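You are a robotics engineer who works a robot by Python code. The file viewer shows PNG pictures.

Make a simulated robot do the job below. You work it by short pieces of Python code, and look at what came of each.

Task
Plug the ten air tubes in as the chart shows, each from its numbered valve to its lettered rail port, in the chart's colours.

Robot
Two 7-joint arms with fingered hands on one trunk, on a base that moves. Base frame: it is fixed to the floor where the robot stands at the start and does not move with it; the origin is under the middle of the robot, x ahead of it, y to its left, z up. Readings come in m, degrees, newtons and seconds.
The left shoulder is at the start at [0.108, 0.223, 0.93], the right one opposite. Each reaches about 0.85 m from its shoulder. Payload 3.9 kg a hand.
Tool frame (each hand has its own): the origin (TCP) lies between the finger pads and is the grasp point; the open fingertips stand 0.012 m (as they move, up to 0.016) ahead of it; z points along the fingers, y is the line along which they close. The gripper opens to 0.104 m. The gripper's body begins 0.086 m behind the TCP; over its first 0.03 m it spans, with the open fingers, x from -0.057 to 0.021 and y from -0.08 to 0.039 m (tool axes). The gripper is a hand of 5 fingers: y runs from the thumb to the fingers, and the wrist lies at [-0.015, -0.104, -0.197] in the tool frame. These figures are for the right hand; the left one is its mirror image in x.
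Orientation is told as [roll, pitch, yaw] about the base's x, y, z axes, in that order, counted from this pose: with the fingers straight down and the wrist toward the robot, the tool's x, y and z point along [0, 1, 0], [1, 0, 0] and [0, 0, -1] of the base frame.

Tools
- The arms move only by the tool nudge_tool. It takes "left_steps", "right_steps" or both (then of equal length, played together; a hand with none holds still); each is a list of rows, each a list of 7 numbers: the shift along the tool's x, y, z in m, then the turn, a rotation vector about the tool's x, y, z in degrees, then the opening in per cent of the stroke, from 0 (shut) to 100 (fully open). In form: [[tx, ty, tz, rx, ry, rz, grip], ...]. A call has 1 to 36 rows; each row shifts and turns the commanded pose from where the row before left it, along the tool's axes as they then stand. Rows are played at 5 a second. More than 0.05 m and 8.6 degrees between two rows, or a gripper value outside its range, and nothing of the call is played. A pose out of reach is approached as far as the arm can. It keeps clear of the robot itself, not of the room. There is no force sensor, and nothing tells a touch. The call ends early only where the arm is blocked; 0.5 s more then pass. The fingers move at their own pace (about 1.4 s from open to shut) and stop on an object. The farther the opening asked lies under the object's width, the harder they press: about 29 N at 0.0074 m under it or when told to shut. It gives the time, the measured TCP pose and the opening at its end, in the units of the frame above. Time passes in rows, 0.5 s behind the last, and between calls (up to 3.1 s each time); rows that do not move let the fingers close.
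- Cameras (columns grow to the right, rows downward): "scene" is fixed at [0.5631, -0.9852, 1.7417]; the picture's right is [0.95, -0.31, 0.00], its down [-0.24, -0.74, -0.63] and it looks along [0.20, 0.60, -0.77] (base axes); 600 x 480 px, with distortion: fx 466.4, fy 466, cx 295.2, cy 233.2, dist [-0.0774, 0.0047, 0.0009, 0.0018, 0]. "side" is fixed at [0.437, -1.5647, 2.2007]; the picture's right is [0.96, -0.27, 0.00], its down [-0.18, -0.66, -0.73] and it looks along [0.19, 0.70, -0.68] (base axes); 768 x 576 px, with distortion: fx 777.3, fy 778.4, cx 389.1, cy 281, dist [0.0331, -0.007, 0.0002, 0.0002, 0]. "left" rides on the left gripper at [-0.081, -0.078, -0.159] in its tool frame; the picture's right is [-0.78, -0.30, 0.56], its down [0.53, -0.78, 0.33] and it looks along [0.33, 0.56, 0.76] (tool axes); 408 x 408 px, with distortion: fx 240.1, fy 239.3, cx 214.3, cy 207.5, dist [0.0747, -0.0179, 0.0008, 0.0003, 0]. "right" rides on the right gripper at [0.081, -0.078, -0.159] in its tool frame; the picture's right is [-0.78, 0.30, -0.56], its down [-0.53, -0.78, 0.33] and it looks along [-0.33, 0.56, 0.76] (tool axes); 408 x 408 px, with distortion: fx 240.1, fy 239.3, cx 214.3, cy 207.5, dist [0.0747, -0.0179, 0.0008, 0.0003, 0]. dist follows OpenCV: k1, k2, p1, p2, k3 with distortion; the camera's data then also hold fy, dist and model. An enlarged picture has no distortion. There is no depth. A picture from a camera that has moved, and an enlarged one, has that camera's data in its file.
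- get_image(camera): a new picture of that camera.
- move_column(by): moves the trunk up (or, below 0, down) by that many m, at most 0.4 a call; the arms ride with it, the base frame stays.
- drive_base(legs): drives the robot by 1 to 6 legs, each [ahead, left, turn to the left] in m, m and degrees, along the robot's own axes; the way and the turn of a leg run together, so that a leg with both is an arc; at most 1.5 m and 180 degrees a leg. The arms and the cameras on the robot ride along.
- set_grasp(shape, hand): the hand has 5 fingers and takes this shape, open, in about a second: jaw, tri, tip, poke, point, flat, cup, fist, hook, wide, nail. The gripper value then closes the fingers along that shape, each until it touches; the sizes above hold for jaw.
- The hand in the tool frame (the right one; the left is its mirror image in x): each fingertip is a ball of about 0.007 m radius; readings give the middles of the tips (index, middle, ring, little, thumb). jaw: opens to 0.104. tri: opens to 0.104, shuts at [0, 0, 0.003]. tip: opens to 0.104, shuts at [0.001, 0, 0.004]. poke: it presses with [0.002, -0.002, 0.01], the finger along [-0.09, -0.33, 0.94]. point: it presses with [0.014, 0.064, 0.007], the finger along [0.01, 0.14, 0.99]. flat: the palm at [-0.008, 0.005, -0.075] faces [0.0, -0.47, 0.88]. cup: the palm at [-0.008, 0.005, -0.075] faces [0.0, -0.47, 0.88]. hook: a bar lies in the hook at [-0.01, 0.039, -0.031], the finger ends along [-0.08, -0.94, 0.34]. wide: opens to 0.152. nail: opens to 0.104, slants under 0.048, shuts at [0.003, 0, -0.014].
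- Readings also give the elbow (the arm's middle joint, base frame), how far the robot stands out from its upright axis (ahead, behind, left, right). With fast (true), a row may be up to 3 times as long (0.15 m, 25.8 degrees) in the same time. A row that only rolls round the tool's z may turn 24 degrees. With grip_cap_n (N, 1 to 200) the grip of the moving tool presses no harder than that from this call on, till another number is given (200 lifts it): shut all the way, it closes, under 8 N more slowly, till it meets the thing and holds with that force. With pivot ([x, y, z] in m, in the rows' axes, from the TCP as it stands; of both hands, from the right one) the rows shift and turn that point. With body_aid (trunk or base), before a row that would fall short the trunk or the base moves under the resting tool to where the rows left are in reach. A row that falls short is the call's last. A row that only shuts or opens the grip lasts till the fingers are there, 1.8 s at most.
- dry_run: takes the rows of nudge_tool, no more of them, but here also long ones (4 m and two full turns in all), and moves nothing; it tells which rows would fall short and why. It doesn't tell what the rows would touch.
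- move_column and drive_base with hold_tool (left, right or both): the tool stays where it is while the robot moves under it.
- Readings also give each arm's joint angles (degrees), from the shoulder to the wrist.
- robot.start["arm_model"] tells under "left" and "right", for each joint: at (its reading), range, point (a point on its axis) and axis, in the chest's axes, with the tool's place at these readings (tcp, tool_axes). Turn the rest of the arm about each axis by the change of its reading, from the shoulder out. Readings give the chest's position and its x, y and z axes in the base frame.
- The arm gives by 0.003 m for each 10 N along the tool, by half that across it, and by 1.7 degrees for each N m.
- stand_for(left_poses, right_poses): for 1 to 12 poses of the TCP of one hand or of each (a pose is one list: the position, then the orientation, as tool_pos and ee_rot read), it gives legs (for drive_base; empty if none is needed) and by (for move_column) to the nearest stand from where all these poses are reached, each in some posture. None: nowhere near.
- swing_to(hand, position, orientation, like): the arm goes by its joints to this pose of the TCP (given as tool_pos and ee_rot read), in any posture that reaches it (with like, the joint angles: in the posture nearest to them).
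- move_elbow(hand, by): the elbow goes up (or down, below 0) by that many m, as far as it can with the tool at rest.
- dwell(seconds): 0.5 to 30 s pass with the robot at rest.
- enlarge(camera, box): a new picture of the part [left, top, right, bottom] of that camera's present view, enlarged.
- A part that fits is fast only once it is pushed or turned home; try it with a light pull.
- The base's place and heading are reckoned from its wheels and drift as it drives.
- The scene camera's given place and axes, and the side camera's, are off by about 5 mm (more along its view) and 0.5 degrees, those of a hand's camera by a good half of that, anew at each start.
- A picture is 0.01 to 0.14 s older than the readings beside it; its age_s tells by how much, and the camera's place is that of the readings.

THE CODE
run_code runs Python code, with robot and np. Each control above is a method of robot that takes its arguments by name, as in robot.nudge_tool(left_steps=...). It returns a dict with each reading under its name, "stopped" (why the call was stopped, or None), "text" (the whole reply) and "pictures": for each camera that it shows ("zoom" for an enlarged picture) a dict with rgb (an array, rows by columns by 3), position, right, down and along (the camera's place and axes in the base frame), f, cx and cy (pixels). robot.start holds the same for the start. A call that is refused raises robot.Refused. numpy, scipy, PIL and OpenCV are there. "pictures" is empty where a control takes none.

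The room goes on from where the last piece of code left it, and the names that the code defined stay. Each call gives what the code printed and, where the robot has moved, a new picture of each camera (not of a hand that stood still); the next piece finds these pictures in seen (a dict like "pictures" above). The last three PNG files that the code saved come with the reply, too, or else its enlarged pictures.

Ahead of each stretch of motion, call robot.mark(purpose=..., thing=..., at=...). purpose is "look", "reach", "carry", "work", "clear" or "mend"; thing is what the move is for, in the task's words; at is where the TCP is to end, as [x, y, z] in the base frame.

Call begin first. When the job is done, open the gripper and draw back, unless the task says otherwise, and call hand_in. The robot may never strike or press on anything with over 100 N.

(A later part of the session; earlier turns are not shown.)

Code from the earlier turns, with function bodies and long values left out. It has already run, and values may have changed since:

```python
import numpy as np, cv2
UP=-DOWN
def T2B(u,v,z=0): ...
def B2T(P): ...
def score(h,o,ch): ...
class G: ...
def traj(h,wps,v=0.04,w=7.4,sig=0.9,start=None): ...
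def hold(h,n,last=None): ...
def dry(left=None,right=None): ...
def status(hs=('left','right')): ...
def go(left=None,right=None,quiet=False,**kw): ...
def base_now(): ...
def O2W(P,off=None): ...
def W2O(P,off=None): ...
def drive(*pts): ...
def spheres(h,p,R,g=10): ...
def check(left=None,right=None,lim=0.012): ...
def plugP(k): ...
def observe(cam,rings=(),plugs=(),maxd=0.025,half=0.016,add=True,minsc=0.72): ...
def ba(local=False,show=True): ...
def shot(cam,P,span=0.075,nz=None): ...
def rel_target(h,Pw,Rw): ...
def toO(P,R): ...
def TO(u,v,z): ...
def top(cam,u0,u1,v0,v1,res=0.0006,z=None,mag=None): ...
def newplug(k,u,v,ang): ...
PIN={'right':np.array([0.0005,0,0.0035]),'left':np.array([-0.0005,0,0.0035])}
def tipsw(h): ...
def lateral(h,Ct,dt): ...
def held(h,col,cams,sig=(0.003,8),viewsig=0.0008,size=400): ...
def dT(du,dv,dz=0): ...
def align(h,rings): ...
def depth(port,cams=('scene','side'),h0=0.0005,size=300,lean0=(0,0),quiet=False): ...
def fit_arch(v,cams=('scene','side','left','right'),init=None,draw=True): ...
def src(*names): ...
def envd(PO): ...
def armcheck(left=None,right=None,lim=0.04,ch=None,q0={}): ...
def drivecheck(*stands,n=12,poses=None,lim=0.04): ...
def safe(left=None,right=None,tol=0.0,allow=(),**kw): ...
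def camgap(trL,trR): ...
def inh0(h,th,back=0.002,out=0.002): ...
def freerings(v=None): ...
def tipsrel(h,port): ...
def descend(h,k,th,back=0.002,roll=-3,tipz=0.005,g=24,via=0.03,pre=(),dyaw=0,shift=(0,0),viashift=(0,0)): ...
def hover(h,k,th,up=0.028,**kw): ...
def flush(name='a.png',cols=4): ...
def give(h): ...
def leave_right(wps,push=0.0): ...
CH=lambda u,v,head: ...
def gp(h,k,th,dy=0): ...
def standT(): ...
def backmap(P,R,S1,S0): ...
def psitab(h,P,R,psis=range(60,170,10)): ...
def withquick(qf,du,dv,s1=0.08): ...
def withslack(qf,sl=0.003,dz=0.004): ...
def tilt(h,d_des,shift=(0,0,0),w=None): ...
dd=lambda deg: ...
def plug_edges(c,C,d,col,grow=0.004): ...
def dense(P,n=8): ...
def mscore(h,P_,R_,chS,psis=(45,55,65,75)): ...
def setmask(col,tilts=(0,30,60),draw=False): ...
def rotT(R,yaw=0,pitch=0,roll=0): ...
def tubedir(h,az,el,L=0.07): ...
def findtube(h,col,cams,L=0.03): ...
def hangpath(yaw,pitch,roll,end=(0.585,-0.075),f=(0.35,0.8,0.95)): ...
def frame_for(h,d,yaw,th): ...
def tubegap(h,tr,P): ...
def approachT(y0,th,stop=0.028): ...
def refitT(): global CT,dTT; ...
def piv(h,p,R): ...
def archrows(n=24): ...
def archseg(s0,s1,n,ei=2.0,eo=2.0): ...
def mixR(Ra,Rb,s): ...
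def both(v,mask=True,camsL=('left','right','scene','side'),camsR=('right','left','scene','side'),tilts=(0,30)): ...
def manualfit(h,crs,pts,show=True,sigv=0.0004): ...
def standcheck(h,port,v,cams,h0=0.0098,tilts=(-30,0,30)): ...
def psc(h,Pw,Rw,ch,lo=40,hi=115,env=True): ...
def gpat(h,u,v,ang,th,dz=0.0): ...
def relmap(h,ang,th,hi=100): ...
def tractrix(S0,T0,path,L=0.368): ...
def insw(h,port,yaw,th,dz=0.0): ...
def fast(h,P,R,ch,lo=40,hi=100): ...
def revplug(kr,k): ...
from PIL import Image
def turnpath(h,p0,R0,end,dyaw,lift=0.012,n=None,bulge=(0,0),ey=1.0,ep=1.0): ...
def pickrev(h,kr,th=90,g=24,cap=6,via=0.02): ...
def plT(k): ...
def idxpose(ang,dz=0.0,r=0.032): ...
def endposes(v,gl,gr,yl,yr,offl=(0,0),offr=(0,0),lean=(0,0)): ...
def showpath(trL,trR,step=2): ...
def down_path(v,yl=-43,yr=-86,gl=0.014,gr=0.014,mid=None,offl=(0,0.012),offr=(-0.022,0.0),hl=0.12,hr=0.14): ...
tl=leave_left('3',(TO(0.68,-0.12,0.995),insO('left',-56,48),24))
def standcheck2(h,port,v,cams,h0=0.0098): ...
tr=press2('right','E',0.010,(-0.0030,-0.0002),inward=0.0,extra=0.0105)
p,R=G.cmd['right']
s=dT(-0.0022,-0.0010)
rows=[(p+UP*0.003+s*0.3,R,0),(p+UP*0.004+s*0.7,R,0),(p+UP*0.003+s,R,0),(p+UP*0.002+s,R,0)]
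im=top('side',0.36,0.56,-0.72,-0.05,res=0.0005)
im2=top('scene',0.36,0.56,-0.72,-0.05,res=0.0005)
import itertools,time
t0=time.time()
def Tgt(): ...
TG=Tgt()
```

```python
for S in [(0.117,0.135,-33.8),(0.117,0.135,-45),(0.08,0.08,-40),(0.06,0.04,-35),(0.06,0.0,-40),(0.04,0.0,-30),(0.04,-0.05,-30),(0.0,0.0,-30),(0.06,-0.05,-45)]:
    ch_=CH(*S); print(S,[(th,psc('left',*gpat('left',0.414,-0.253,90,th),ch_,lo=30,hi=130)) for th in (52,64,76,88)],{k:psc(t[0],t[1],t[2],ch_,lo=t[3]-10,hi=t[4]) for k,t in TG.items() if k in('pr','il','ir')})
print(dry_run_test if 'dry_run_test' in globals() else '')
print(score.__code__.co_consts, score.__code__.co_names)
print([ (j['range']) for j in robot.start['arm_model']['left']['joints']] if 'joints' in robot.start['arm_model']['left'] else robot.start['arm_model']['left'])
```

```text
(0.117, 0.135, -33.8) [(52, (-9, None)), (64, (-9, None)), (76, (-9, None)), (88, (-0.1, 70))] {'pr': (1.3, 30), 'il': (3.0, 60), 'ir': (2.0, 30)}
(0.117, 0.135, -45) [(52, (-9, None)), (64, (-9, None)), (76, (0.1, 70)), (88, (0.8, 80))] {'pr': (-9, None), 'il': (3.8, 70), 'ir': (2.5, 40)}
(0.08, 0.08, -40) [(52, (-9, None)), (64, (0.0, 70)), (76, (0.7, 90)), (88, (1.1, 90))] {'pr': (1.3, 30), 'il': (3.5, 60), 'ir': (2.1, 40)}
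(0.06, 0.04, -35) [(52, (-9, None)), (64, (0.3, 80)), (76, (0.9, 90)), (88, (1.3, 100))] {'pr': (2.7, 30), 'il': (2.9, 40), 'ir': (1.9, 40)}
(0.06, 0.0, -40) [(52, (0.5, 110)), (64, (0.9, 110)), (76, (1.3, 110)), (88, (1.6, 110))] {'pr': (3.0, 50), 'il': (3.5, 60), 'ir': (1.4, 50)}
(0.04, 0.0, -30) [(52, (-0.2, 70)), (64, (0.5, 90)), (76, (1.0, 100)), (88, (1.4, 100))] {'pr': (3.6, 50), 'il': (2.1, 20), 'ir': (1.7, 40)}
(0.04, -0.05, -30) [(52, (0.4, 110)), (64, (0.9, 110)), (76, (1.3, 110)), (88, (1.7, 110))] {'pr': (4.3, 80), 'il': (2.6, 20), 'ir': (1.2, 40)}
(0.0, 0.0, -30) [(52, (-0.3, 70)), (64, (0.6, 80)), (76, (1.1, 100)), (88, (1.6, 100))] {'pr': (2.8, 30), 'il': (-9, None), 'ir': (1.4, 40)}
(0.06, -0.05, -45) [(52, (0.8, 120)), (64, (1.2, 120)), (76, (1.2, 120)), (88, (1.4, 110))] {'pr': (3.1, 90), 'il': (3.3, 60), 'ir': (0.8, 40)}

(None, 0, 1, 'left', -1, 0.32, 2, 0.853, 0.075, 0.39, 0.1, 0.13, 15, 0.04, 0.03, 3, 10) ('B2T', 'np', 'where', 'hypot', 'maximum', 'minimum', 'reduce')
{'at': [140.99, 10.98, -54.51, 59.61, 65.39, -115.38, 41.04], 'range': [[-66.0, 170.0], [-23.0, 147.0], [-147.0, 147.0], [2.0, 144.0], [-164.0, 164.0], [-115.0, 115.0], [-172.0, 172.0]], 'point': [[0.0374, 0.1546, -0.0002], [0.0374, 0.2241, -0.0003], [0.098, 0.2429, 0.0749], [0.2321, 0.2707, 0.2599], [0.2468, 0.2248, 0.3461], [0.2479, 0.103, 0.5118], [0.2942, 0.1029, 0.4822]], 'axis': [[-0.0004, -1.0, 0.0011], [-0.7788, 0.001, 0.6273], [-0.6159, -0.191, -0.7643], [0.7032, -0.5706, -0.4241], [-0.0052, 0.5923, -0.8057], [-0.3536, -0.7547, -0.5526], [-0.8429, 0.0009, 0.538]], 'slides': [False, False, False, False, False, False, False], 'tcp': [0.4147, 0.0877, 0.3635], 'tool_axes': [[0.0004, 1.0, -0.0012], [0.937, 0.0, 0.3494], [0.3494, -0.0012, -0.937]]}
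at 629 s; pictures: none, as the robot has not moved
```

```python
G.ims=[]; G.tubemask=None
try:
    fit_arch('3')
except Exception as e: print('fit',e)
P=np.array([B2T(x) for x in G.arch['3']]); print(P[[0,5,10,15,20,30,40,45,50,55,-1]].round(3).tolist())
flush('a.png',2)
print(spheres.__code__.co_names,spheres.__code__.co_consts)
for g in (0,24,50):
    o=spheres('right',np.zeros(3),np.eye(3),g); print(g,[(n,(np.array(a)*1000).round(0).tolist(),r) for n,a,r in zip(o[2],o[0],o[1]) if n[0] in 'im' or n.startswith('tt')] if len(o)>2 else o)
```

```text
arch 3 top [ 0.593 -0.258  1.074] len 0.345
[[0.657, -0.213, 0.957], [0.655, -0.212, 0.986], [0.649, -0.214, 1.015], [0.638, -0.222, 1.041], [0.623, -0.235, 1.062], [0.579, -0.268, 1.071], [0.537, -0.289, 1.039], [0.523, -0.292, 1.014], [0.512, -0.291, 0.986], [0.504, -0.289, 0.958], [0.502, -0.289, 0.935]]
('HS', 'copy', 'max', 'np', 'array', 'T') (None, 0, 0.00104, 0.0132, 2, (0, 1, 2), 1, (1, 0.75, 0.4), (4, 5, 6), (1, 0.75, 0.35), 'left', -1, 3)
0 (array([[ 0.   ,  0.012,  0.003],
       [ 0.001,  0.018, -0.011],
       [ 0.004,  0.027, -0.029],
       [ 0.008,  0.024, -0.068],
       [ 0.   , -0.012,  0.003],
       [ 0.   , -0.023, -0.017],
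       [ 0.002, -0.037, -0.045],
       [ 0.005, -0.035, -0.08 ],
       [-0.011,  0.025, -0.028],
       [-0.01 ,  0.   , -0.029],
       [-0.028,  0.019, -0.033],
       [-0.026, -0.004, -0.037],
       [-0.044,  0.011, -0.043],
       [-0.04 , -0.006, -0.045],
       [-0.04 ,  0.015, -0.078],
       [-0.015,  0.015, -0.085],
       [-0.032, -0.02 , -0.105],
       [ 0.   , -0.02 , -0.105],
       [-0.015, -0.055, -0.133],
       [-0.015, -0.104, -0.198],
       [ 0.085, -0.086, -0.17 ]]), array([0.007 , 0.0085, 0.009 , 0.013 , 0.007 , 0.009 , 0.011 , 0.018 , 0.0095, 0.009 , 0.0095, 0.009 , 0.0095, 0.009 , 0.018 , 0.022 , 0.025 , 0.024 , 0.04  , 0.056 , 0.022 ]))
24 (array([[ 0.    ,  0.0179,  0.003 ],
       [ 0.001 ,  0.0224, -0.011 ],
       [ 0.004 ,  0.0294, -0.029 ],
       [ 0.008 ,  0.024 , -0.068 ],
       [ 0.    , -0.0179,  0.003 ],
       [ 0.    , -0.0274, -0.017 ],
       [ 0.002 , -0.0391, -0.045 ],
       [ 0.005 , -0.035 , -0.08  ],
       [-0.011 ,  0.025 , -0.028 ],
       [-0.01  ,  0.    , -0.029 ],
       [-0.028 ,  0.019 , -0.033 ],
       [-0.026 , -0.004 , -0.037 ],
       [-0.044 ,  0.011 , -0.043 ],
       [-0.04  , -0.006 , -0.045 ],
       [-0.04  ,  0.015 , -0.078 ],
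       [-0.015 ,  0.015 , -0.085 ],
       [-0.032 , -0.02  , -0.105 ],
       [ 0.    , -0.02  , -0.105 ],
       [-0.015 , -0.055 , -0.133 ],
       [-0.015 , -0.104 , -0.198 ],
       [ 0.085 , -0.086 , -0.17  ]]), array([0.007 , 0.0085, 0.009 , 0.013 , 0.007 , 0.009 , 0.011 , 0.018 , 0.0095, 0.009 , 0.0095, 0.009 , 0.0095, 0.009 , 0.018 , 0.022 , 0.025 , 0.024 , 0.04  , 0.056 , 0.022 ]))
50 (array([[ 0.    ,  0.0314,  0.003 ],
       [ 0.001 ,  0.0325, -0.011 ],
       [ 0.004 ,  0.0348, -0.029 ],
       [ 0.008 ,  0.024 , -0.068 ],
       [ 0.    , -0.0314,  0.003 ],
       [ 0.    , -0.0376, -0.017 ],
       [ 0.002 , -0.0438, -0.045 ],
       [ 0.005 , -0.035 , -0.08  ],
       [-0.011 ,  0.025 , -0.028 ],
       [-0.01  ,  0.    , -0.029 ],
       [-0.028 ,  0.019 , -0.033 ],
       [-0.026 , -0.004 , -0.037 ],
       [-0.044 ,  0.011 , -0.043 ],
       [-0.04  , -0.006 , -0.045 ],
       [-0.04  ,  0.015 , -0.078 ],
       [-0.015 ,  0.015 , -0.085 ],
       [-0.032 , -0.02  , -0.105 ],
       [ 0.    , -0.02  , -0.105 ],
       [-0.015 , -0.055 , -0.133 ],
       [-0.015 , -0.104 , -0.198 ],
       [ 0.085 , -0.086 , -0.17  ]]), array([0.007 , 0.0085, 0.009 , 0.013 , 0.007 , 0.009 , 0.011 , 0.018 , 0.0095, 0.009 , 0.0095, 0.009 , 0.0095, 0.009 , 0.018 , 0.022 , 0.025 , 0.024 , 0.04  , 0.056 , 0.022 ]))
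at 629 s; pictures: a.png
```

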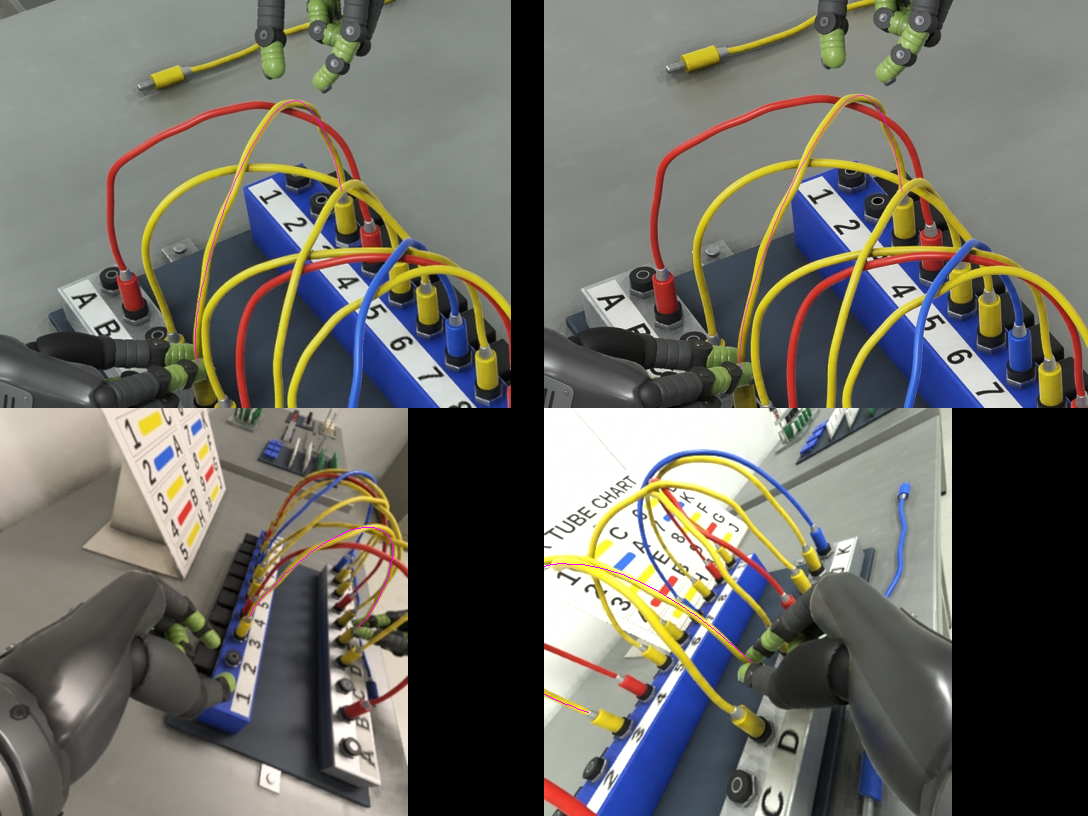

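```python
TG={'pl':('left',*gpat('left',0.420,-0.253,90,60),30,130),
     'pr':('right',*gpat('right',0.4305,-0.638,-90,58),40,130),
     'il':('left',*insw('left','2',-45,60),30,110),'ir':('right',*insw('right','A',-76,58),30,130)}
res_=[]
for u in (0.03,0.06,0.09,0.12):
    for v_ in (0.03,0.0,-0.03,-0.06,-0.09):
        for hd in (-30,-38,-46,-54):
            ch_=CH(u,v_,hd); sc={k:psc(t[0],t[1],t[2],ch_,lo=t[3],hi=t[4]) for k,t in TG.items()}
            res_.append((min(s[0] for s in sc.values()),(u,v_,hd),sc))
res_.sort(key=lambda r:-r[0])
for r in res_[:14]: print(r)
for th in (52,60,66):
    P,R=toO(*insw('left','2',-45,th,dz=-0.002)); print(th,end=' '); check(left=[(P,R,0)])
print(PIN)
```

```text
(1.1, (0.03, 0.0, -46), {'pl': (1.1, 120), 'pr': (1.2, 40), 'il': (3.1, 50), 'ir': (1.1, 60)})
(1.1, (0.06, 0.0, -46), {'pl': (1.1, 120), 'pr': (2.2, 40), 'il': (3.2, 60), 'ir': (1.3, 50)})
(1.1, (0.06, -0.03, -46), {'pl': (1.1, 120), 'pr': (2.9, 90), 'il': (3.2, 60), 'ir': (1.1, 50)})
(1.1, (0.06, -0.06, -38), {'pl': (1.1, 120), 'pr': (3.8, 90), 'il': (3.1, 60), 'ir': (1.1, 50)})
(1.0, (0.03, -0.03, -38), {'pl': (1.0, 120), 'pr': (3.1, 60), 'il': (2.7, 30), 'ir': (1.2, 50)})
(1.0, (0.03, -0.09, -30), {'pl': (1.0, 120), 'pr': (4.2, 80), 'il': (2.1, 30), 'ir': (1.0, 50)})
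(1.0, (0.09, 0.0, -54), {'pl': (1.0, 120), 'pr': (1.9, 50), 'il': (3.0, 70), 'ir': (1.2, 50)})
(1.0, (0.09, -0.03, -46), {'pl': (1.0, 120), 'pr': (3.3, 90), 'il': (3.0, 60), 'ir': (1.3, 50)})
(1.0, (0.09, -0.03, -54), {'pl': (1.0, 120), 'pr': (2.4, 90), 'il': (2.9, 70), 'ir': (1.0, 40)})
(1.0, (0.09, -0.06, -46), {'pl': (1.0, 120), 'pr': (3.4, 90), 'il': (2.9, 60), 'ir': (1.0, 40)})
(1.0, (0.09, -0.09, -38), {'pl': (1.1, 120), 'pr': (4.0, 80), 'il': (3.1, 60), 'ir': (1.0, 40)})
(1.0, (0.12, 0.0, -54), {'pl': (1.0, 120), 'pr': (2.6, 70), 'il': (3.3, 70), 'ir': (1.5, 40)})
(1.0, (0.12, -0.03, -46), {'pl': (1.0, 120), 'pr': (3.7, 90), 'il': (3.1, 70), 'ir': (1.5, 40)})
(1.0, (0.12, -0.03, -54), {'pl': (1.0, 120), 'pr': (2.9, 90), 'il': (3.2, 70), 'ir': (1.2, 40)})
52 check(1 rows): clear
60 check(1 rows): clear
66 check(1 rows): clear
{'right': array([0.0005, 0.    , 0.0035]), 'left': array([-0.0005,  0.    ,  0.0035])}
at 629 s; pictures: none, as the robot has not moved
```

```python
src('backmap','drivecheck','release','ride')
S0=(0.117,0.135,-33.8); S1=(0.10,-0.05,-42.0)
print(base_now())
PLw,RLw=gpat('left',0.385,-0.262,90,60,dz=0.085); PRw,RRw=gpat('right',0.335,-0.60,-90,58,dz=0.10)
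for P_,R_ in ((PLw,RLw),(PRw,RRw)):
    o=backmap(P_,R_,S1,S0); print(B2T(o[0]),B2T(O2W(o[0])))
```

```text
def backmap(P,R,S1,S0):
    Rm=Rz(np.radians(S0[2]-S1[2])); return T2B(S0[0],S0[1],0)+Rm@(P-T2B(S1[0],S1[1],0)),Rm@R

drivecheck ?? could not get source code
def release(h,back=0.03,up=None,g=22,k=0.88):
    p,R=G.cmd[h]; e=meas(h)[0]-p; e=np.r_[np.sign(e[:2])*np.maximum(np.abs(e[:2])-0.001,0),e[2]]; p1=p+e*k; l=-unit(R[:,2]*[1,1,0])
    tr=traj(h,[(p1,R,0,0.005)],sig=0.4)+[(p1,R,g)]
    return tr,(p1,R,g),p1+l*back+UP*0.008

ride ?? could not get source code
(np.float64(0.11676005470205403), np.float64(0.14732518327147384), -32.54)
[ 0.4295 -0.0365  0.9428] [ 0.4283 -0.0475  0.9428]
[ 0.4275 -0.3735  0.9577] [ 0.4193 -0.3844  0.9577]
at 629 s; pictures: none, as the robot has not moved
```

```python
PLw,RLw=gpat('left',0.385,-0.255,90,60,dz=0.075); PRw,RRw=gpat('right',0.325,-0.665,-90,58,dz=0.10)
PL0,RL0=toO(*backmap(PLw,RLw,S1,S0)); PR0,RR0=toO(*backmap(PRw,RRw,S1,S0))
pl,Rl=G.cmd['left']; pr,Rr=G.cmd['right']
trR=leave_right([(TO(0.445,-0.30,0.965),mixR(Rr,RR0,0.08),22,0.025),(TO(0.425,-0.38,0.985),mixR(Rr,RR0,0.5),24),(PR0,RR0,24,0.025)])
tl=traj('left',[(TO(0.58,-0.02,0.99),mixR(Rl,RL0,0.4),30),(PL0,RL0,40,0.025)])
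print(len(tl),len(trR)); n=len(trR); trL=hold('left',max(0,n-len(tl)+2))+tl
camgap(trL,trR); check(trL,trR); print(armcheck(trL,trR)); dry(trL,trR)
drivecheck(S1,poses={'left':(PL0,RL0),'right':(PR0,RR0)})
```

```text
21 32
[232, 230, 229, 227, 229, 236, 248, 259, 269, 278, 287, 297, 307, 318, 328, 340, 340, 318, 296, 275, 254, 233, 212, 192, 173, 155, 137, 121, 106, 92, 79, 67, 62, 61]
check(34 rows): right ports ttip -3.5mm@0; right ports idip 8.0mm@0; right arches ttip 1.5mm@2; right arches idip 8.8mm@3
arms: left joint margin 6@25 | left end q [  96  -10 -121   89   89 -107  130] elb [0.48 0.08 1.26] | right end q [ 60  57 -69  98  42 -46   0] elb [-0.   -0.37  1.15]
{'left': array([  95.6792,   -9.9732, -120.6483,   89.3453,   88.8598, -106.7359,  129.5185]), 'right': array([ 59.8087,  57.4864, -69.1388,  97.7065,  41.7869, -45.6514,  -0.3908])}
dry(34 rows): every row is in reach
left fingertips at the last pose, as now bent (base frame): [[0.434, 0.112, 0.93], [0.42, 0.085, 0.976], [0.412, 0.093, 0.992], [0.408, 0.097, 1.003], [0.399, 0.095, 0.928]]
right fingertips at the last pose, as now bent (base frame): [[0.545, -0.286, 0.952], [0.523, -0.268, 1.011], [0.526, -0.279, 1.025], [0.528, -0.286, 1.035], [0.53, -0.292, 0.952]]
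drive: clear
at 629 s; pictures: scene, side
```

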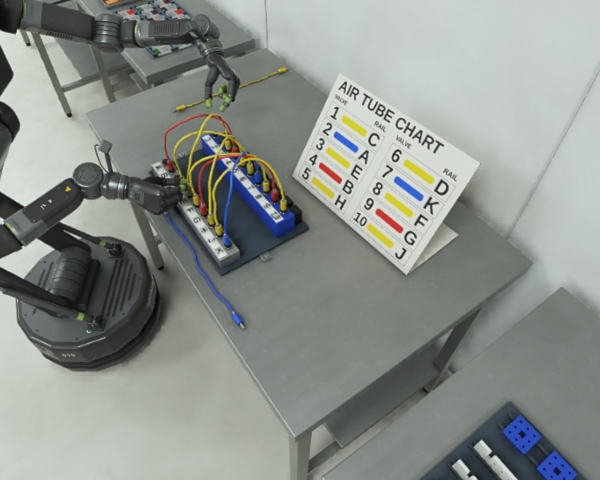

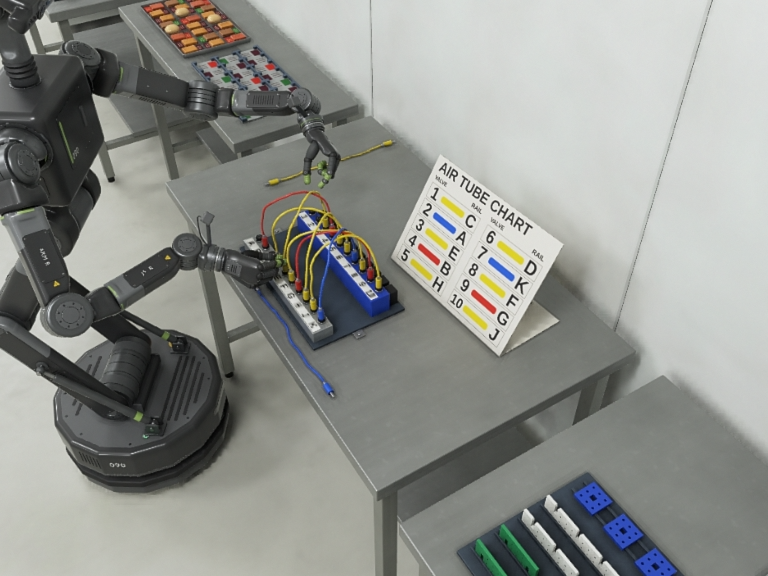

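```python
robot.mark(purpose='clear',thing='yellow tube in port E',at=[float(x) for x in PR0])
safe(trL,trR,allow=('ports','arches'))
G.ims=[]
for p_ in ('3','E'): depth(p_,('scene','side'),h0=-0.0005,size=400)
flush('a.png',4)
drivecheck(S1)
```

```text
check(34 rows): right ports ttip -3.5mm@0; right ports idip 8.0mm@0; right arches ttip 1.5mm@2; right arches idip 8.8mm@3
arms: left joint margin 6@25 | left end q [  96  -10 -121   89   89 -107  130] elb [0.48 0.08 1.26] | right end q [ 60  57 -69  98  42 -46   0] elb [-0.   -0.37  1.15]
left T [ 0.4291 -0.0213  0.9313] err mm [ 0.6 -2.7 -1.5] deg 0.34 open 0.0408 q [  88   -6 -113   90   80 -115  129] elb [0.49 0.11 1.23]
right T [ 0.4375 -0.4268  0.9571] err mm [ 0.7  1.6 -0.6] deg 0.43 open 0.0247 q [ 79  59 -96  99  40 -38  14] elb [ 0.01 -0.38  1.21]
3: sleeve -0.50 mm above the collar, lean 0.0 0.0 [0, 0]
E: sleeve -1.21 mm above the collar, lean -10.9 -10.1 [55, 28]
drive: clear
at 636 s; pictures: scene, right, left, side, a.png
```

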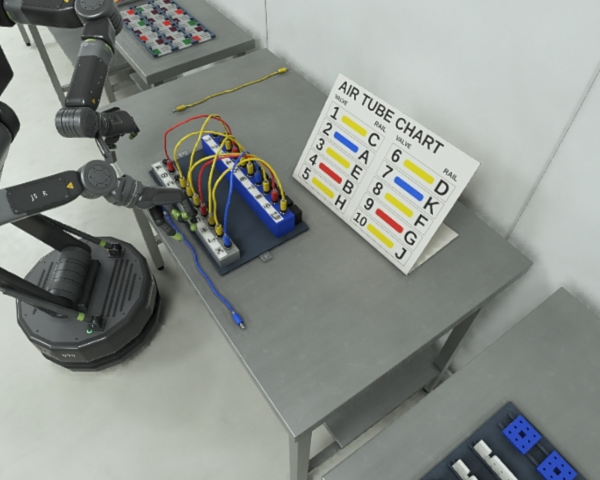

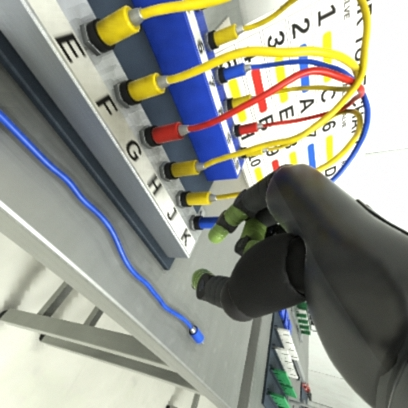

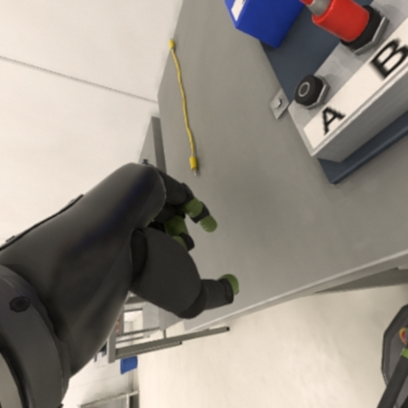

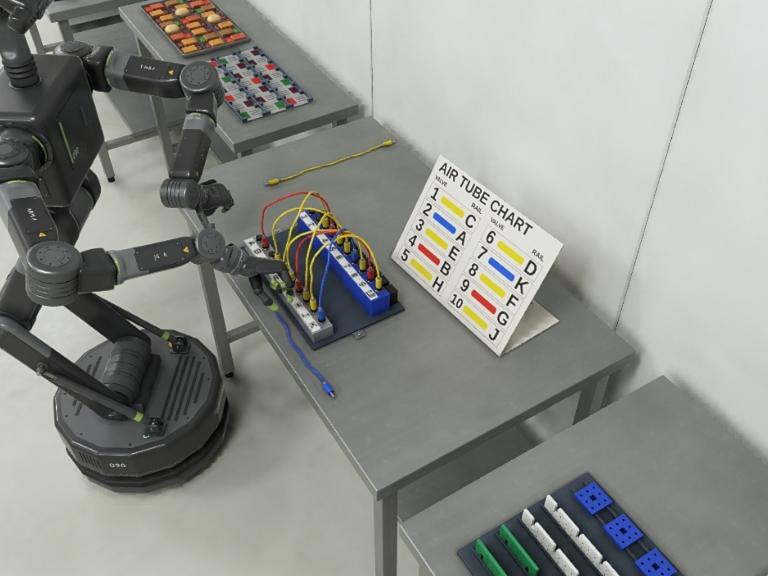

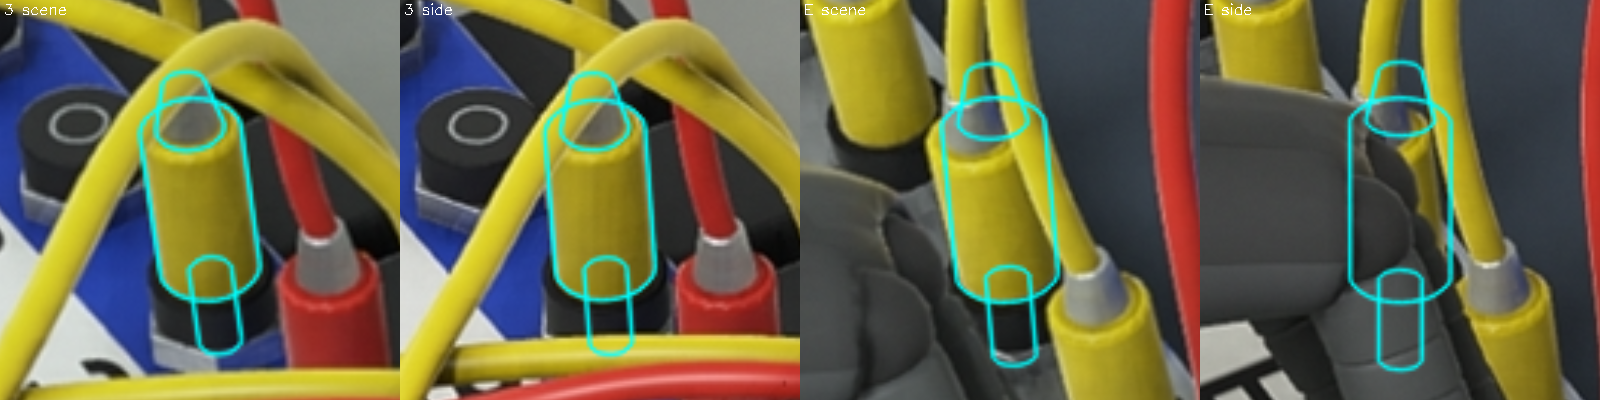

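```python
robot.mark(purpose='reach',thing='blue tube for 2-A',at=[float(x) for x in W2O(PLw)])
drive(S1); print(base_now())
G.ims=[]
newplug('B2l3',0.4305,-0.2529,90.3); newplug('B2r3',0.4305,-0.638,-90)
for c in ('scene','side'): observe(c,plugs=['B2l3','B2r3'])
observe('left',rings=['A','C','1','2'],plugs=['B2l3'],half=0.02); observe('right',plugs=['B2r3'])
flush('a.png',4); status()
```

```text
base [  0.109  -0.044 -40.44 ] None
(np.float64(0.10887959819790168), np.float64(-0.044213607591594324), -40.44)
scene B2l3(0.2,-0.6,0.1deg) rim 0.52 B2r3(0.8,-0.1,-1.2deg) rim 0.83
side B2l3(-0.2,-0.6,-0.2deg) rim 0.66 B2r3(0.7,-0.6,-0.9deg) rim 0.82
left C(-2.1,0.8) B2l3(-2.2,-0.2,1.1deg) rim 0.56
right B2r3(-2.0,1.5,-2.0deg) rim 0.55
left T [ 0.3885 -0.2527  0.9314] err mm [0. 0. 0.] deg 0.00 open 0.0408 q [  88   -6 -113   90   80 -116  129] elb [ 0.47 -0.13  1.22]
right T [ 0.3392 -0.6573  0.9549] err mm [0. 0. 0.] deg 0.00 open 0.0247 q [ 79  59 -96  99  40 -38  14] elb [-0.07 -0.55  1.21]
at 638 s; pictures: scene, right, left, side, a.png
```

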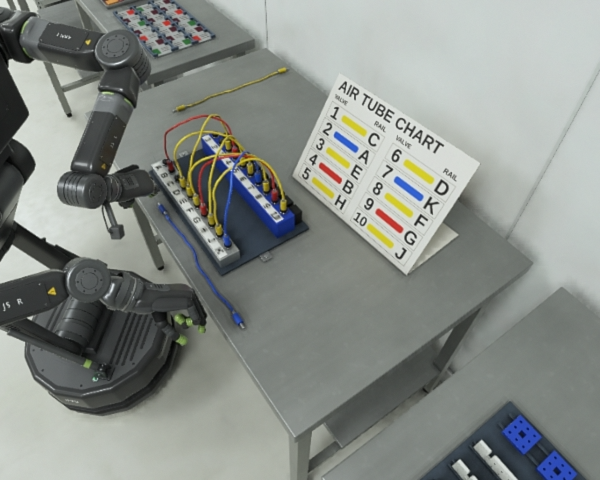

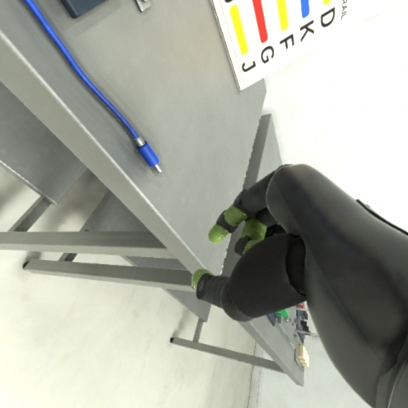

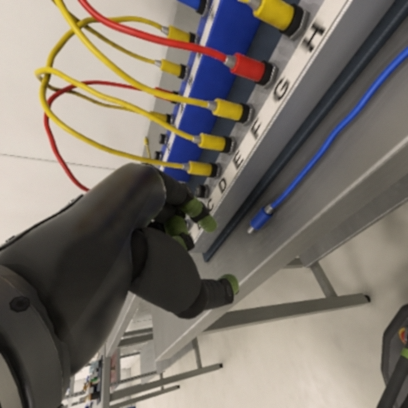

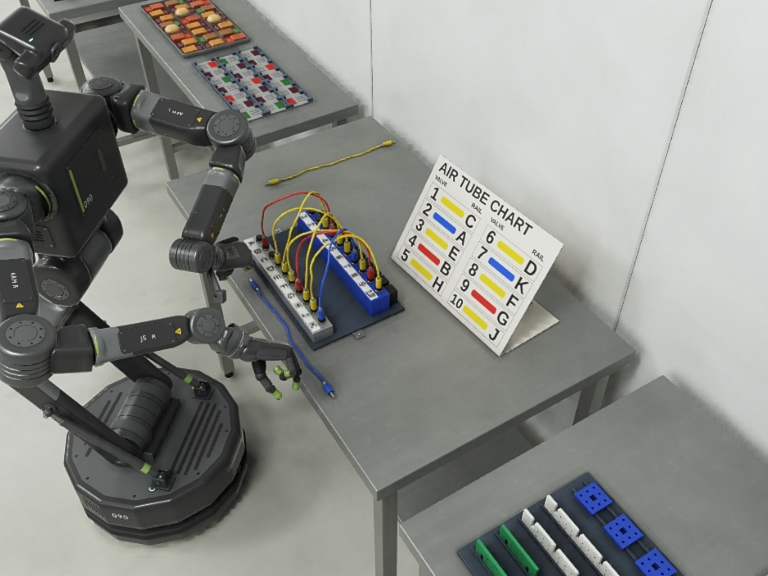

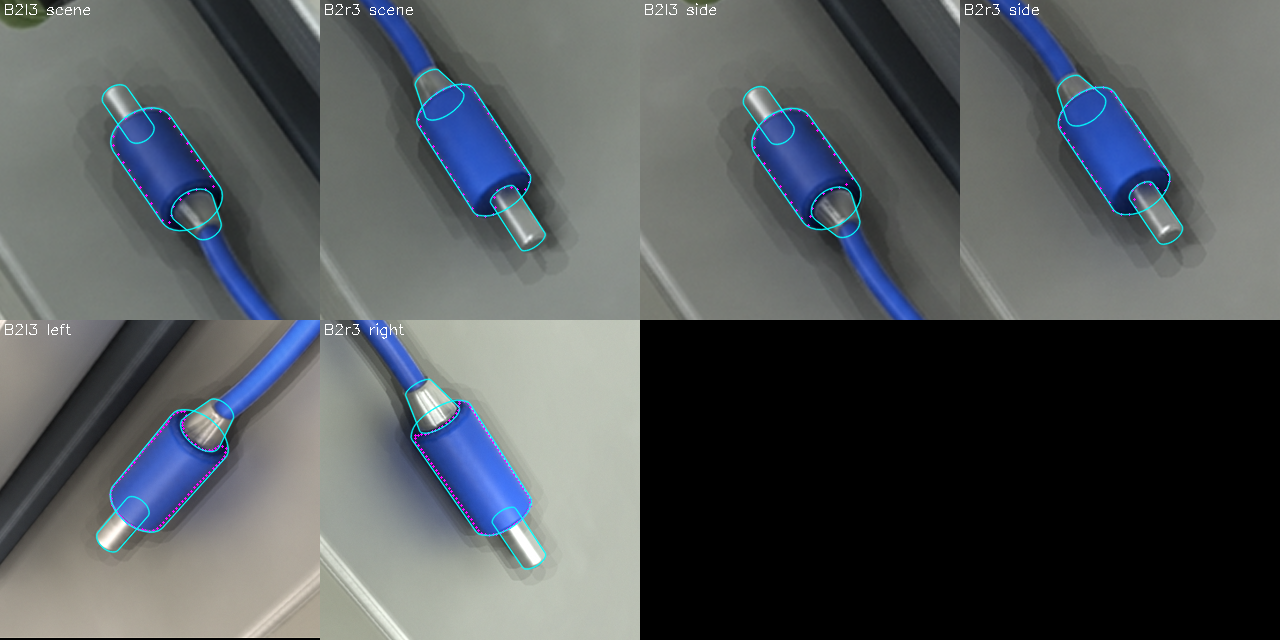

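```python
ba(local=True); print(plT('B2l3'),plT('B2r3'))
ft=np.array(G.r['left_fingertips']); print(ft[0],ft[4])
u,v_,a=plT('B2l3')
Pw,Rw=gp('left','B2l3',60)
ti=ft[0]
# index tip 16 mm beyond the plug's axis, 11 mm over the table
mid=Pw+Rw@PIN['left']; cur=B2T(Pw+Rw@ti); sh=(u+0.016)-cur[0]; dz=(G.zt+0.011)-cur[2]; print(cur,sh,dz)
Pa=Pw+T2B(sh,0,dz); pa,ra=rel_target('left',Pa,Rw)
trL=traj('left',[(pa+UP*0.05+dT(-0.008,0),ra,40),(pa+UP*0.02+dT(-0.001,0),ra,40,0.014),(pa+UP*0.010,ra,40,0.008)],sig=0.6)
trR,PRw=hover('right','B2r3',58,up=0.014,g=24,back=0.001,tipz=0.004)
print(len(trL),len(trR)); camgap(trL,trR); check(trL+[(pa,ra,40)],trR); print(armcheck(trL,trR)); dry(trL+[(pa,ra,40)],trR)
```

```text
off [ -0.2 -16.7] -1.3 rms 0.22
 nz left [-0.2  0.1  0.1] [-0.02  0.01  0.03]
 nz right [ 0.5  0.1 -0. ] [-0.01  0.05  0.  ]
(np.float64(0.4303), np.float64(-0.2533), np.float64(90.3)) (np.float64(0.4311), np.float64(-0.6384), np.float64(-91.6))
[0.0002 0.027  0.0051] [-0.0006 -0.0284  0.0034]
[ 0.4573 -0.2528  0.8549] -0.010972781547621713 0.0066211505179833985
6 7
[62, 62, 42, 22, 14, 14, 14]
check(7 rows): both hands cam/cam 14.3mm@6; left rail ipip 6.3mm@6; left table ttip 3.0mm@6; right table ttip 10.2mm@6
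arms: left joint margin 7@0; both arms 15@5 | left end q [  89   -7 -126   86   82 -102  128] elb [ 0.46 -0.15  1.22] | right end q [ 72  37 -98  78  28 -38  27] elb [ 0.04 -0.54  1.15]
{'left': array([  89.1034,   -7.0682, -125.8487,   85.7542,   81.6129, -101.9254,  127.743 ]), 'right': array([ 72.1415,  36.5059, -97.7487,  78.1414,  28.2682, -37.8059,  26.7363])}
dry(7 rows): every row is in reach
left fingertips at the last pose, as now bent (base frame): [[0.5, -0.103, 0.862], [0.474, -0.13, 0.91], [0.467, -0.122, 0.924], [0.464, -0.117, 0.936], [0.448, -0.121, 0.86]]
right fingertips at the last pose, as now bent (base frame): [[0.619, -0.469, 0.87], [0.589, -0.458, 0.917], [0.588, -0.468, 0.932], [0.588, -0.473, 0.944], [0.581, -0.479, 0.869]]
at 638 s; pictures: scene, side
```

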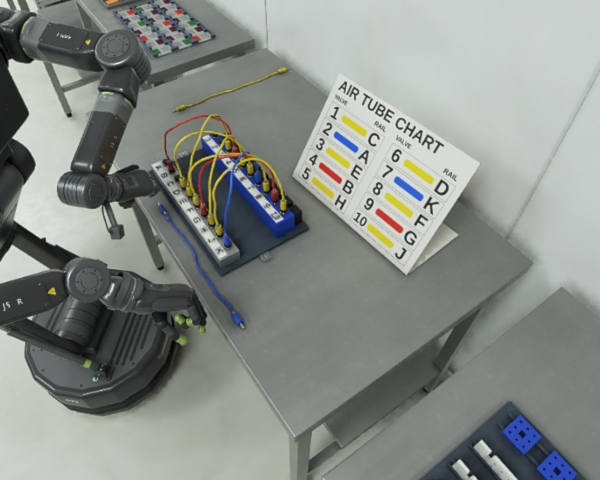

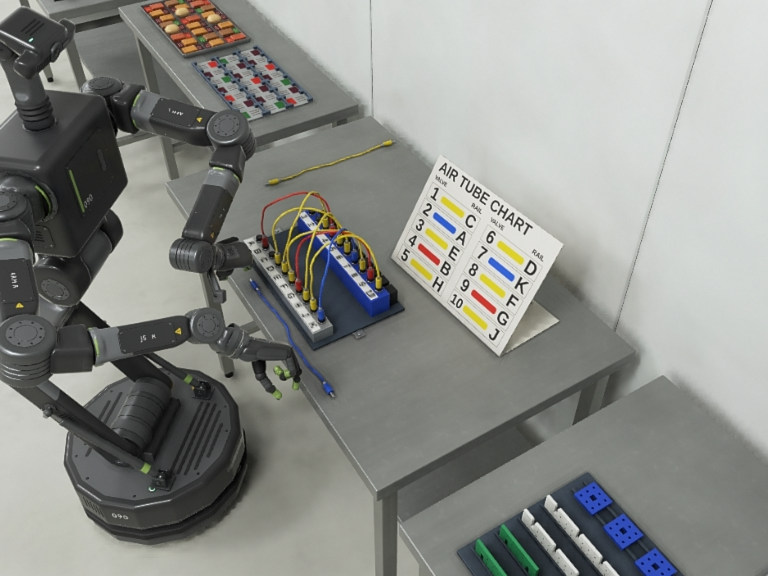

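```python
trR,PRw=hover('right','B2r3',64,up=0.014,g=24,back=0.001,tipz=0.004,dyaw=5)
camgap(trL,trR)
robot.mark(purpose='reach',thing='both plugs of the blue tube for 2-A',at=[float(x) for x in pa])
safe(trL,trR,allow=('rail',))
G.ims=[]; observe('left',plugs=['B2l3']); observe('right',plugs=['B2r3']); ba(local=True); flush('a.png',2)
print(plT('B2l3'),plT('B2r3'))
print([((B2T(x)-B2T(plugP('B2l3')))*1000).round(1) for x in tipsw('left')])
z=shot('left',plugP('B2l3')+UP*0.01,0.13); Image.fromarray(z['rgb']).resize((800,800)).save('b.png')
```

```text
[63, 68, 55, 42, 34, 32, 32]
check(7 rows): left rail ipip 8.5mm@5; both hands cam/cam 32.3mm@6; right table ttip 10.2mm@6
arms: left joint margin 7@0; both arms 32@6 | left end q [  89   -7 -126   86   82 -102  128] elb [ 0.46 -0.15  1.22] | right end q [ 73  38 -96  75  46 -30  10] elb [ 0.03 -0.54  1.16]
left T [ 0.4242 -0.2435  0.8746] err mm [1.3 0.6 0.3] deg 0.17 open 0.0408 q [  80   -2 -114   86   69 -113  125] elb [ 0.48 -0.11  1.18]
right T [ 0.4441 -0.6233  0.8734] err mm [0.9 0.4 2.1] deg 0.11 open 0.0247 q [ 73  38 -97  75  45 -30  11] elb [ 0.04 -0.53  1.16]
left B2l3 none
right B2r3(1.0,0.4,-0.3deg) rim 0.64
off [ -0.4 -16.8] -1.38 rms 0.23
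 nz left [-0.2  0.   0.2] [-0.02  0.01  0.01]
 nz right [ 0.7 -0.1  0. ] [0.01 0.08 0.01]
 nz right [-0.1  0.2 -0.2] [-0.03 -0.01  0.01]
(np.float64(0.4303), np.float64(-0.2533), np.float64(90.3)) (np.float64(0.4311), np.float64(-0.6384), np.float64(-91.5))
[array([17.4,  0.6, 14.2]), array([-38. ,  -1.2,  12.5])]
at 640 s; pictures: scene, right, left, side, a.png, b.png
```

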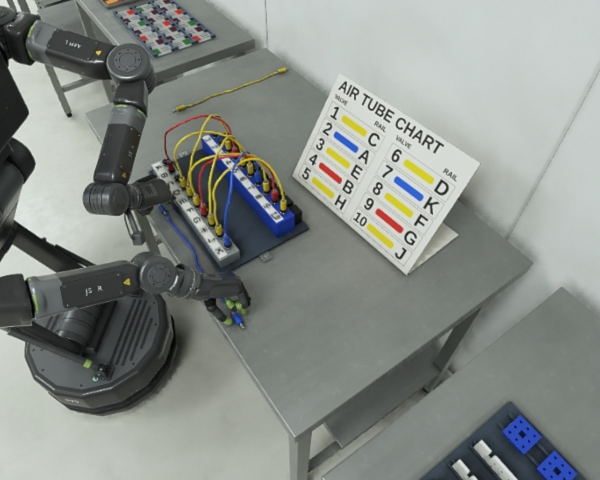

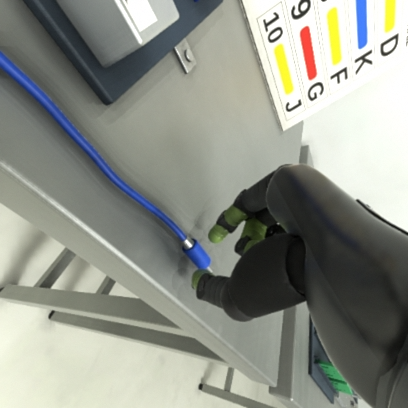

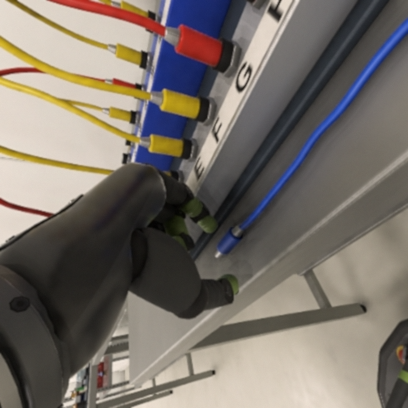

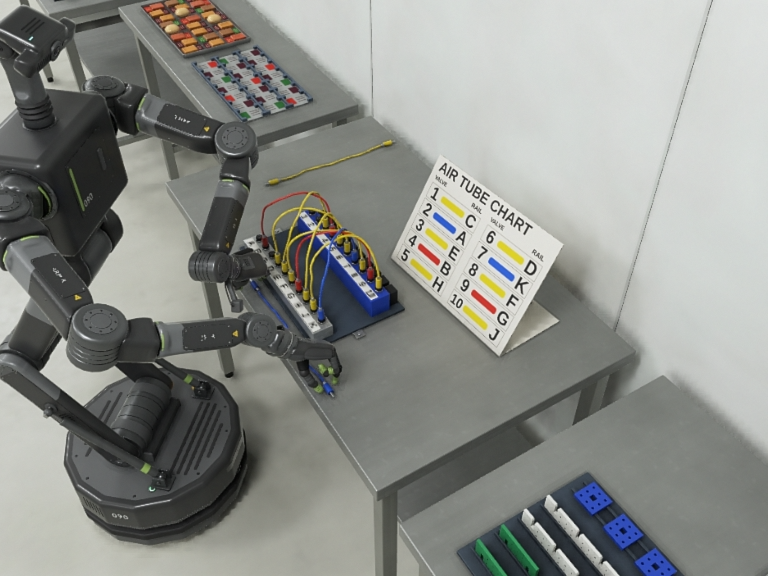

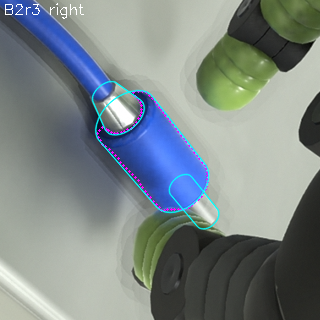

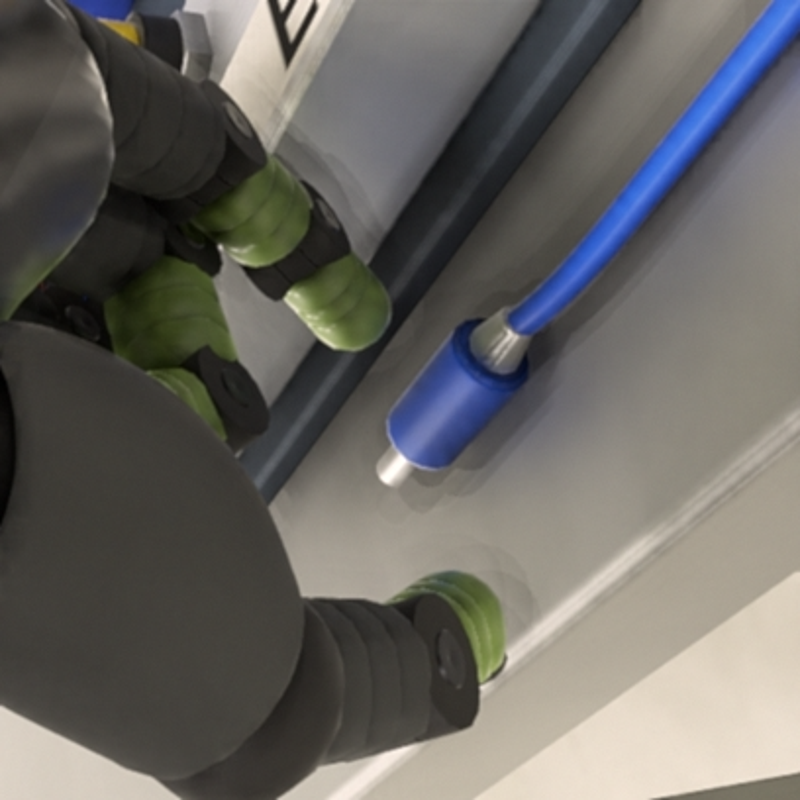

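```python
trR,PRw=descend('right','B2r3',64,g=24,via=0.010,dyaw=3,back=0.001,tipz=0.004)
p,R=G.cmd['left']; p1=p+dT(-0.0014,-0.0006,-0.0100)
rows=[(p+dT(-0.0014,-0.0006,-0.004),R,40),(p1,R,40),(p1,R,30),(p1+dT(0.001,0,-0.0005),R,21),(p1+dT(0.0025,0,-0.001),R,16),(p1+dT(0.003,0,-0.004),R,16),(p1+dT(0.003,0,-0.0062),R,16)]
trR=hold('right',max(0,len(rows)-len(trR)))+trR
robot.mark(purpose='reach',thing='both plugs of the blue tube for 2-A',at=[float(x) for x in rows[-1][0]])
safe(rows,trR,allow=('rail',),grip_cap_n=7)
for h,k in (('left','B2l3'),('right','B2r3')):
    print(h,[((B2T(x)-B2T(plugP(k)))*1000).round(1) for x in tipsw(h)],'give %.1f'%(give(h)*1000))
G.ims=[]; inh0('left',60,0.001); held('left','B',('left','side'),sig=(0.003,5),size=500); lateral('left',*G.inh['left']); held('right','B',('right','side'),sig=(0.003,5),size=500); lateral('right',*G.inh['right']); flush('a.png',2)
```

```text
check(7 rows): left table ttip -2.7mm@6; left rail ipip 7.9mm@1; right table ttip -5.4mm@6; both hands cam/cam 29.5mm@5; left table idip 9.2mm@6; right table idip 7.3mm@6
Traceback (most recent call last):
  File "code408", line 6, in <module>
    safe(rows,trR,allow=('rail',),grip_cap_n=7)
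    ~~~~^^^^^^^^^^^^^^^^^^^^^^^^^^^^^^^^^^^^^^^
RuntimeError: clearance ('right', 'table', 'tips') (np.float64(-0.005387920255096373), 6, 'ttip')
at 640 s; pictures: none, as the robot has not moved
```

```python
safe(rows,trR,allow=('rail',),tol=0.002,grip_cap_n=7)
for h,k in (('left','B2l3'),('right','B2r3')):
    print(h,[((B2T(x)-B2T(plugP(k)))*1000).round(1) for x in tipsw(h)],'give %.1f'%(give(h)*1000))
G.ims=[]; inh0('left',60,0.001); held('left','B',('left','side'),sig=(0.003,5),size=500); lateral('left',*G.inh['left']); held('right','B',('right','side'),sig=(0.003,5),size=500); lateral('right',*G.inh['right']); flush('a.png',2)
```

```text
check(7 rows): left table ttip -2.7mm@6; left rail ipip 7.9mm@1; right table ttip -5.4mm@6; both hands cam/cam 29.5mm@5; left table idip 9.2mm@6; right table idip 7.3mm@6
Traceback (most recent call last):
  File "code409", line 1, in <module>
    safe(rows,trR,allow=('rail',),tol=0.002,grip_cap_n=7)
    ~~~~^^^^^^^^^^^^^^^^^^^^^^^^^^^^^^^^^^^^^^^^^^^^^^^^^
RuntimeError: clearance ('right', 'table', 'tips') (np.float64(-0.005387920255096373), 6, 'ttip')
at 640 s; pictures: none, as the robot has not moved
```

```python
import dis
dis.dis(safe)
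```

```text
k + NULL)
                LOAD_FAST_LOAD_FAST      1 (left, right)
                CALL                     2
                POP_TOP

   8            LOAD_GLOBAL              8 (G)
                LOAD_ATTR               10 (aw)
                LOAD_ATTR                3 (items + NULL|self)
                CALL                     0
                GET_ITER
        L8:     FOR_ITER                58 (to L12)
                UNPACK_SEQUENCE          2
                STORE_FAST_STORE_FAST  103 (k, v)

   9            LOAD_FAST                6 (k)
                LOAD_CONST               4 (1)
                BINARY_SUBSCR
                LOAD_CONST              11 (('joint margin', 'reach'))
                CONTAINS_OP              1
                POP_JUMP_IF_TRUE         2 (to L9)
                JUMP_BACKWARD           16 (to L8)
        L9:     LOAD_FAST                7 (v)
                LOAD_CONST               1 (0)
                BINARY_SUBSCR
                LOAD_CONST              12 (0.008)
                COMPARE_OP              18 (bool(<))
                POP_JUMP_IF_TRUE         2 (to L10)
                JUMP_BACKWARD           27 (to L8)
       L10:     LOAD_CONST              13 ('arm ')
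                LOAD_FAST                6 (k)
                LOAD_CONST               4 (1)
                BINARY_SUBSCR
                BINARY_OP                0 (+)
                LOAD_FAST                3 (allow)
                CONTAINS_OP              1
                POP_JUMP_IF_TRUE         2 (to L11)
                JUMP_BACKWARD           41 (to L8)
       L11:     LOAD_GLOBAL              5 (RuntimeError + NULL)
                LOAD_CONST              14 ('arm clearance ')
                LOAD_FAST                6 (k)
                CONVERT_VALUE            1 (str)
                FORMAT_SIMPLE
                LOAD_CONST              10 (' ')
                LOAD_FAST                7 (v)
                CONVERT_VALUE            1 (str)
                FORMAT_SIMPLE
                BUILD_STRING             4
                CALL                     1
                RAISE_VARARGS            1

   8   L12:     END_FOR
                POP_TOP

  10            LOAD_GLOBAL             13 (padboth + NULL)
                LOAD_FAST_LOAD_FAST      1 (left, right)
                CALL                     2
                UNPACK_SEQUENCE          2
                STORE_FAST_STORE_FAST  154 (d, n)
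                LOAD_GLOBAL             15 (int + NULL)
                LOAD_GLOBAL             16 (np)
                LOAD_ATTR               19 (ceil + NULL|self)
                LOAD_FAST               10 (n)
                LOAD_CONST              15 (36)
                BINARY_OP               11 (/)
                CALL                     1
                CALL                     1
                STORE_FAST_LOAD_FAST   105 (k, d)
                LOAD_ATTR                3 (items + NULL|self)
                CALL                     0
                GET_ITER
                LOAD_FAST_AND_CLEAR     11 (h)
                LOAD_FAST_AND_CLEAR     12 (t)
                SWAP                     3
       L13:     BUILD_MAP                0
                SWAP                     2
                GET_ITER
       L14:     FOR_ITER                41 (to L17)
                UNPACK_SEQUENCE          2
                STORE_FAST_STORE_FAST  188 (h, t)
                LOAD_FAST_LOAD_FAST    186 (h, n)
                LOAD_FAST                6 (k)
                BINARY_OP                6 (%)
                LOAD_CONST               1 (0)
                COMPARE_OP              88 (bool(==))
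                POP_JUMP_IF_FALSE       10 (to L15)
                LOAD_FAST_LOAD_FAST    198 (t, k)
                LOAD_CONST               4 (1)
                BINARY_OP               10 (-)
                LOAD_CONST               0 (None)
                LOAD_FAST                6 (k)
                BUILD_SLICE              3
                BINARY_SUBSCR
                JUMP_FORWARD            16 (to L16)
       L15:     LOAD_FAST_LOAD_FAST    198 (t, k)
                LOAD_CONST               4 (1)
                BINARY_OP               10 (-)
                LOAD_CONST               0 (None)
                LOAD_FAST                6 (k)
                BUILD_SLICE              3
                BINARY_SUBSCR
                LOAD_FAST               12 (t)
                LOAD_CONST              16 (-1)
                BINARY_SUBSCR
                BUILD_LIST               1
                BINARY_OP                0 (+)
       L16:     MAP_ADD                  2
                JUMP_BACKWARD           43 (to L14)
       L17:     END_FOR
                POP_TOP
       L18:     STORE_FAST              13 (dd)
                STORE_FAST              11 (h)
                STORE_FAST              12 (t)

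  11            LOAD_GLOBAL             20 (robot)
                LOAD_ATTR               22 (dry_run)
                PUSH_NULL
                LOAD_CONST              20 (())
                BUILD_MAP                0
                LOAD_FAST               13 (dd)
                LOAD_ATTR                3 (items + NULL|self)
                CALL                     0
                GET_ITER
                LOAD_FAST_AND_CLEAR     11 (h)
                LOAD_FAST_AND_CLEAR     12 (t)
                SWAP                     3
       L19:     BUILD_MAP                0
                SWAP                     2
                GET_ITER
       L20:     FOR_ITER                20 (to L21)
                UNPACK_SEQUENCE          2
                STORE_FAST_STORE_FAST  188 (h, t)
                LOAD_FAST               11 (h)
                LOAD_CONST              17 ('_steps')
                BINARY_OP                0 (+)
                LOAD_GLOBAL             25 (torows + NULL)
                LOAD_FAST_LOAD_FAST    188 (h, t)
                CALL                     2
                MAP_ADD                  2
                JUMP_BACKWARD           22 (to L20)
       L21:     END_FOR
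                POP_TOP
       L22:     SWAP                     3
                STORE_FAST              12 (t)
                STORE_FAST              11 (h)
                DICT_MERGE               1
                CALL_FUNCTION_EX         1
                STORE_FAST              14 (o)

  12            LOAD_FAST               14 (o)
                LOAD_CONST              18 ('text')
                BINARY_SUBSCR
                LOAD_ATTR               27 (startswith + NULL|self)
                LOAD_CONST              19 ('every row is in reach')
                CALL                     1
                TO_BOOL
                POP_JUMP_IF_TRUE        14 (to L23)
                LOAD_GLOBAL              5 (RuntimeError + NULL)
                LOAD_FAST               14 (o)
                LOAD_CONST              18 ('text')
                BINARY_SUBSCR
                CALL                     1
                RAISE_VARARGS            1

  13   L23:     LOAD_GLOBAL             29 (go + NULL)
                LOAD_FAST_LOAD_FAST      1 (left, right)
                BUILD_TUPLE              2
                BUILD_MAP                0
                LOAD_FAST                4 (kw)
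                DICT_MERGE               1
                CALL_FUNCTION_EX         1
                RETURN_VALUE

  --   L24:     SWAP                     2
                POP_TOP

  10            SWAP                     3
                STORE_FAST              12 (t)
                STORE_FAST              11 (h)
                RERAISE                  0

  --   L25:     SWAP                     2
                POP_TOP

  11            SWAP                     3
                STORE_FAST              12 (t)
                STORE_FAST              11 (h)
                RERAISE                  0
ExceptionTable:
  L13 to L18 -> L24 [3]
  L19 to L22 -> L25 [7]
at 640 s; pictures: none, as the robot has not moved
```

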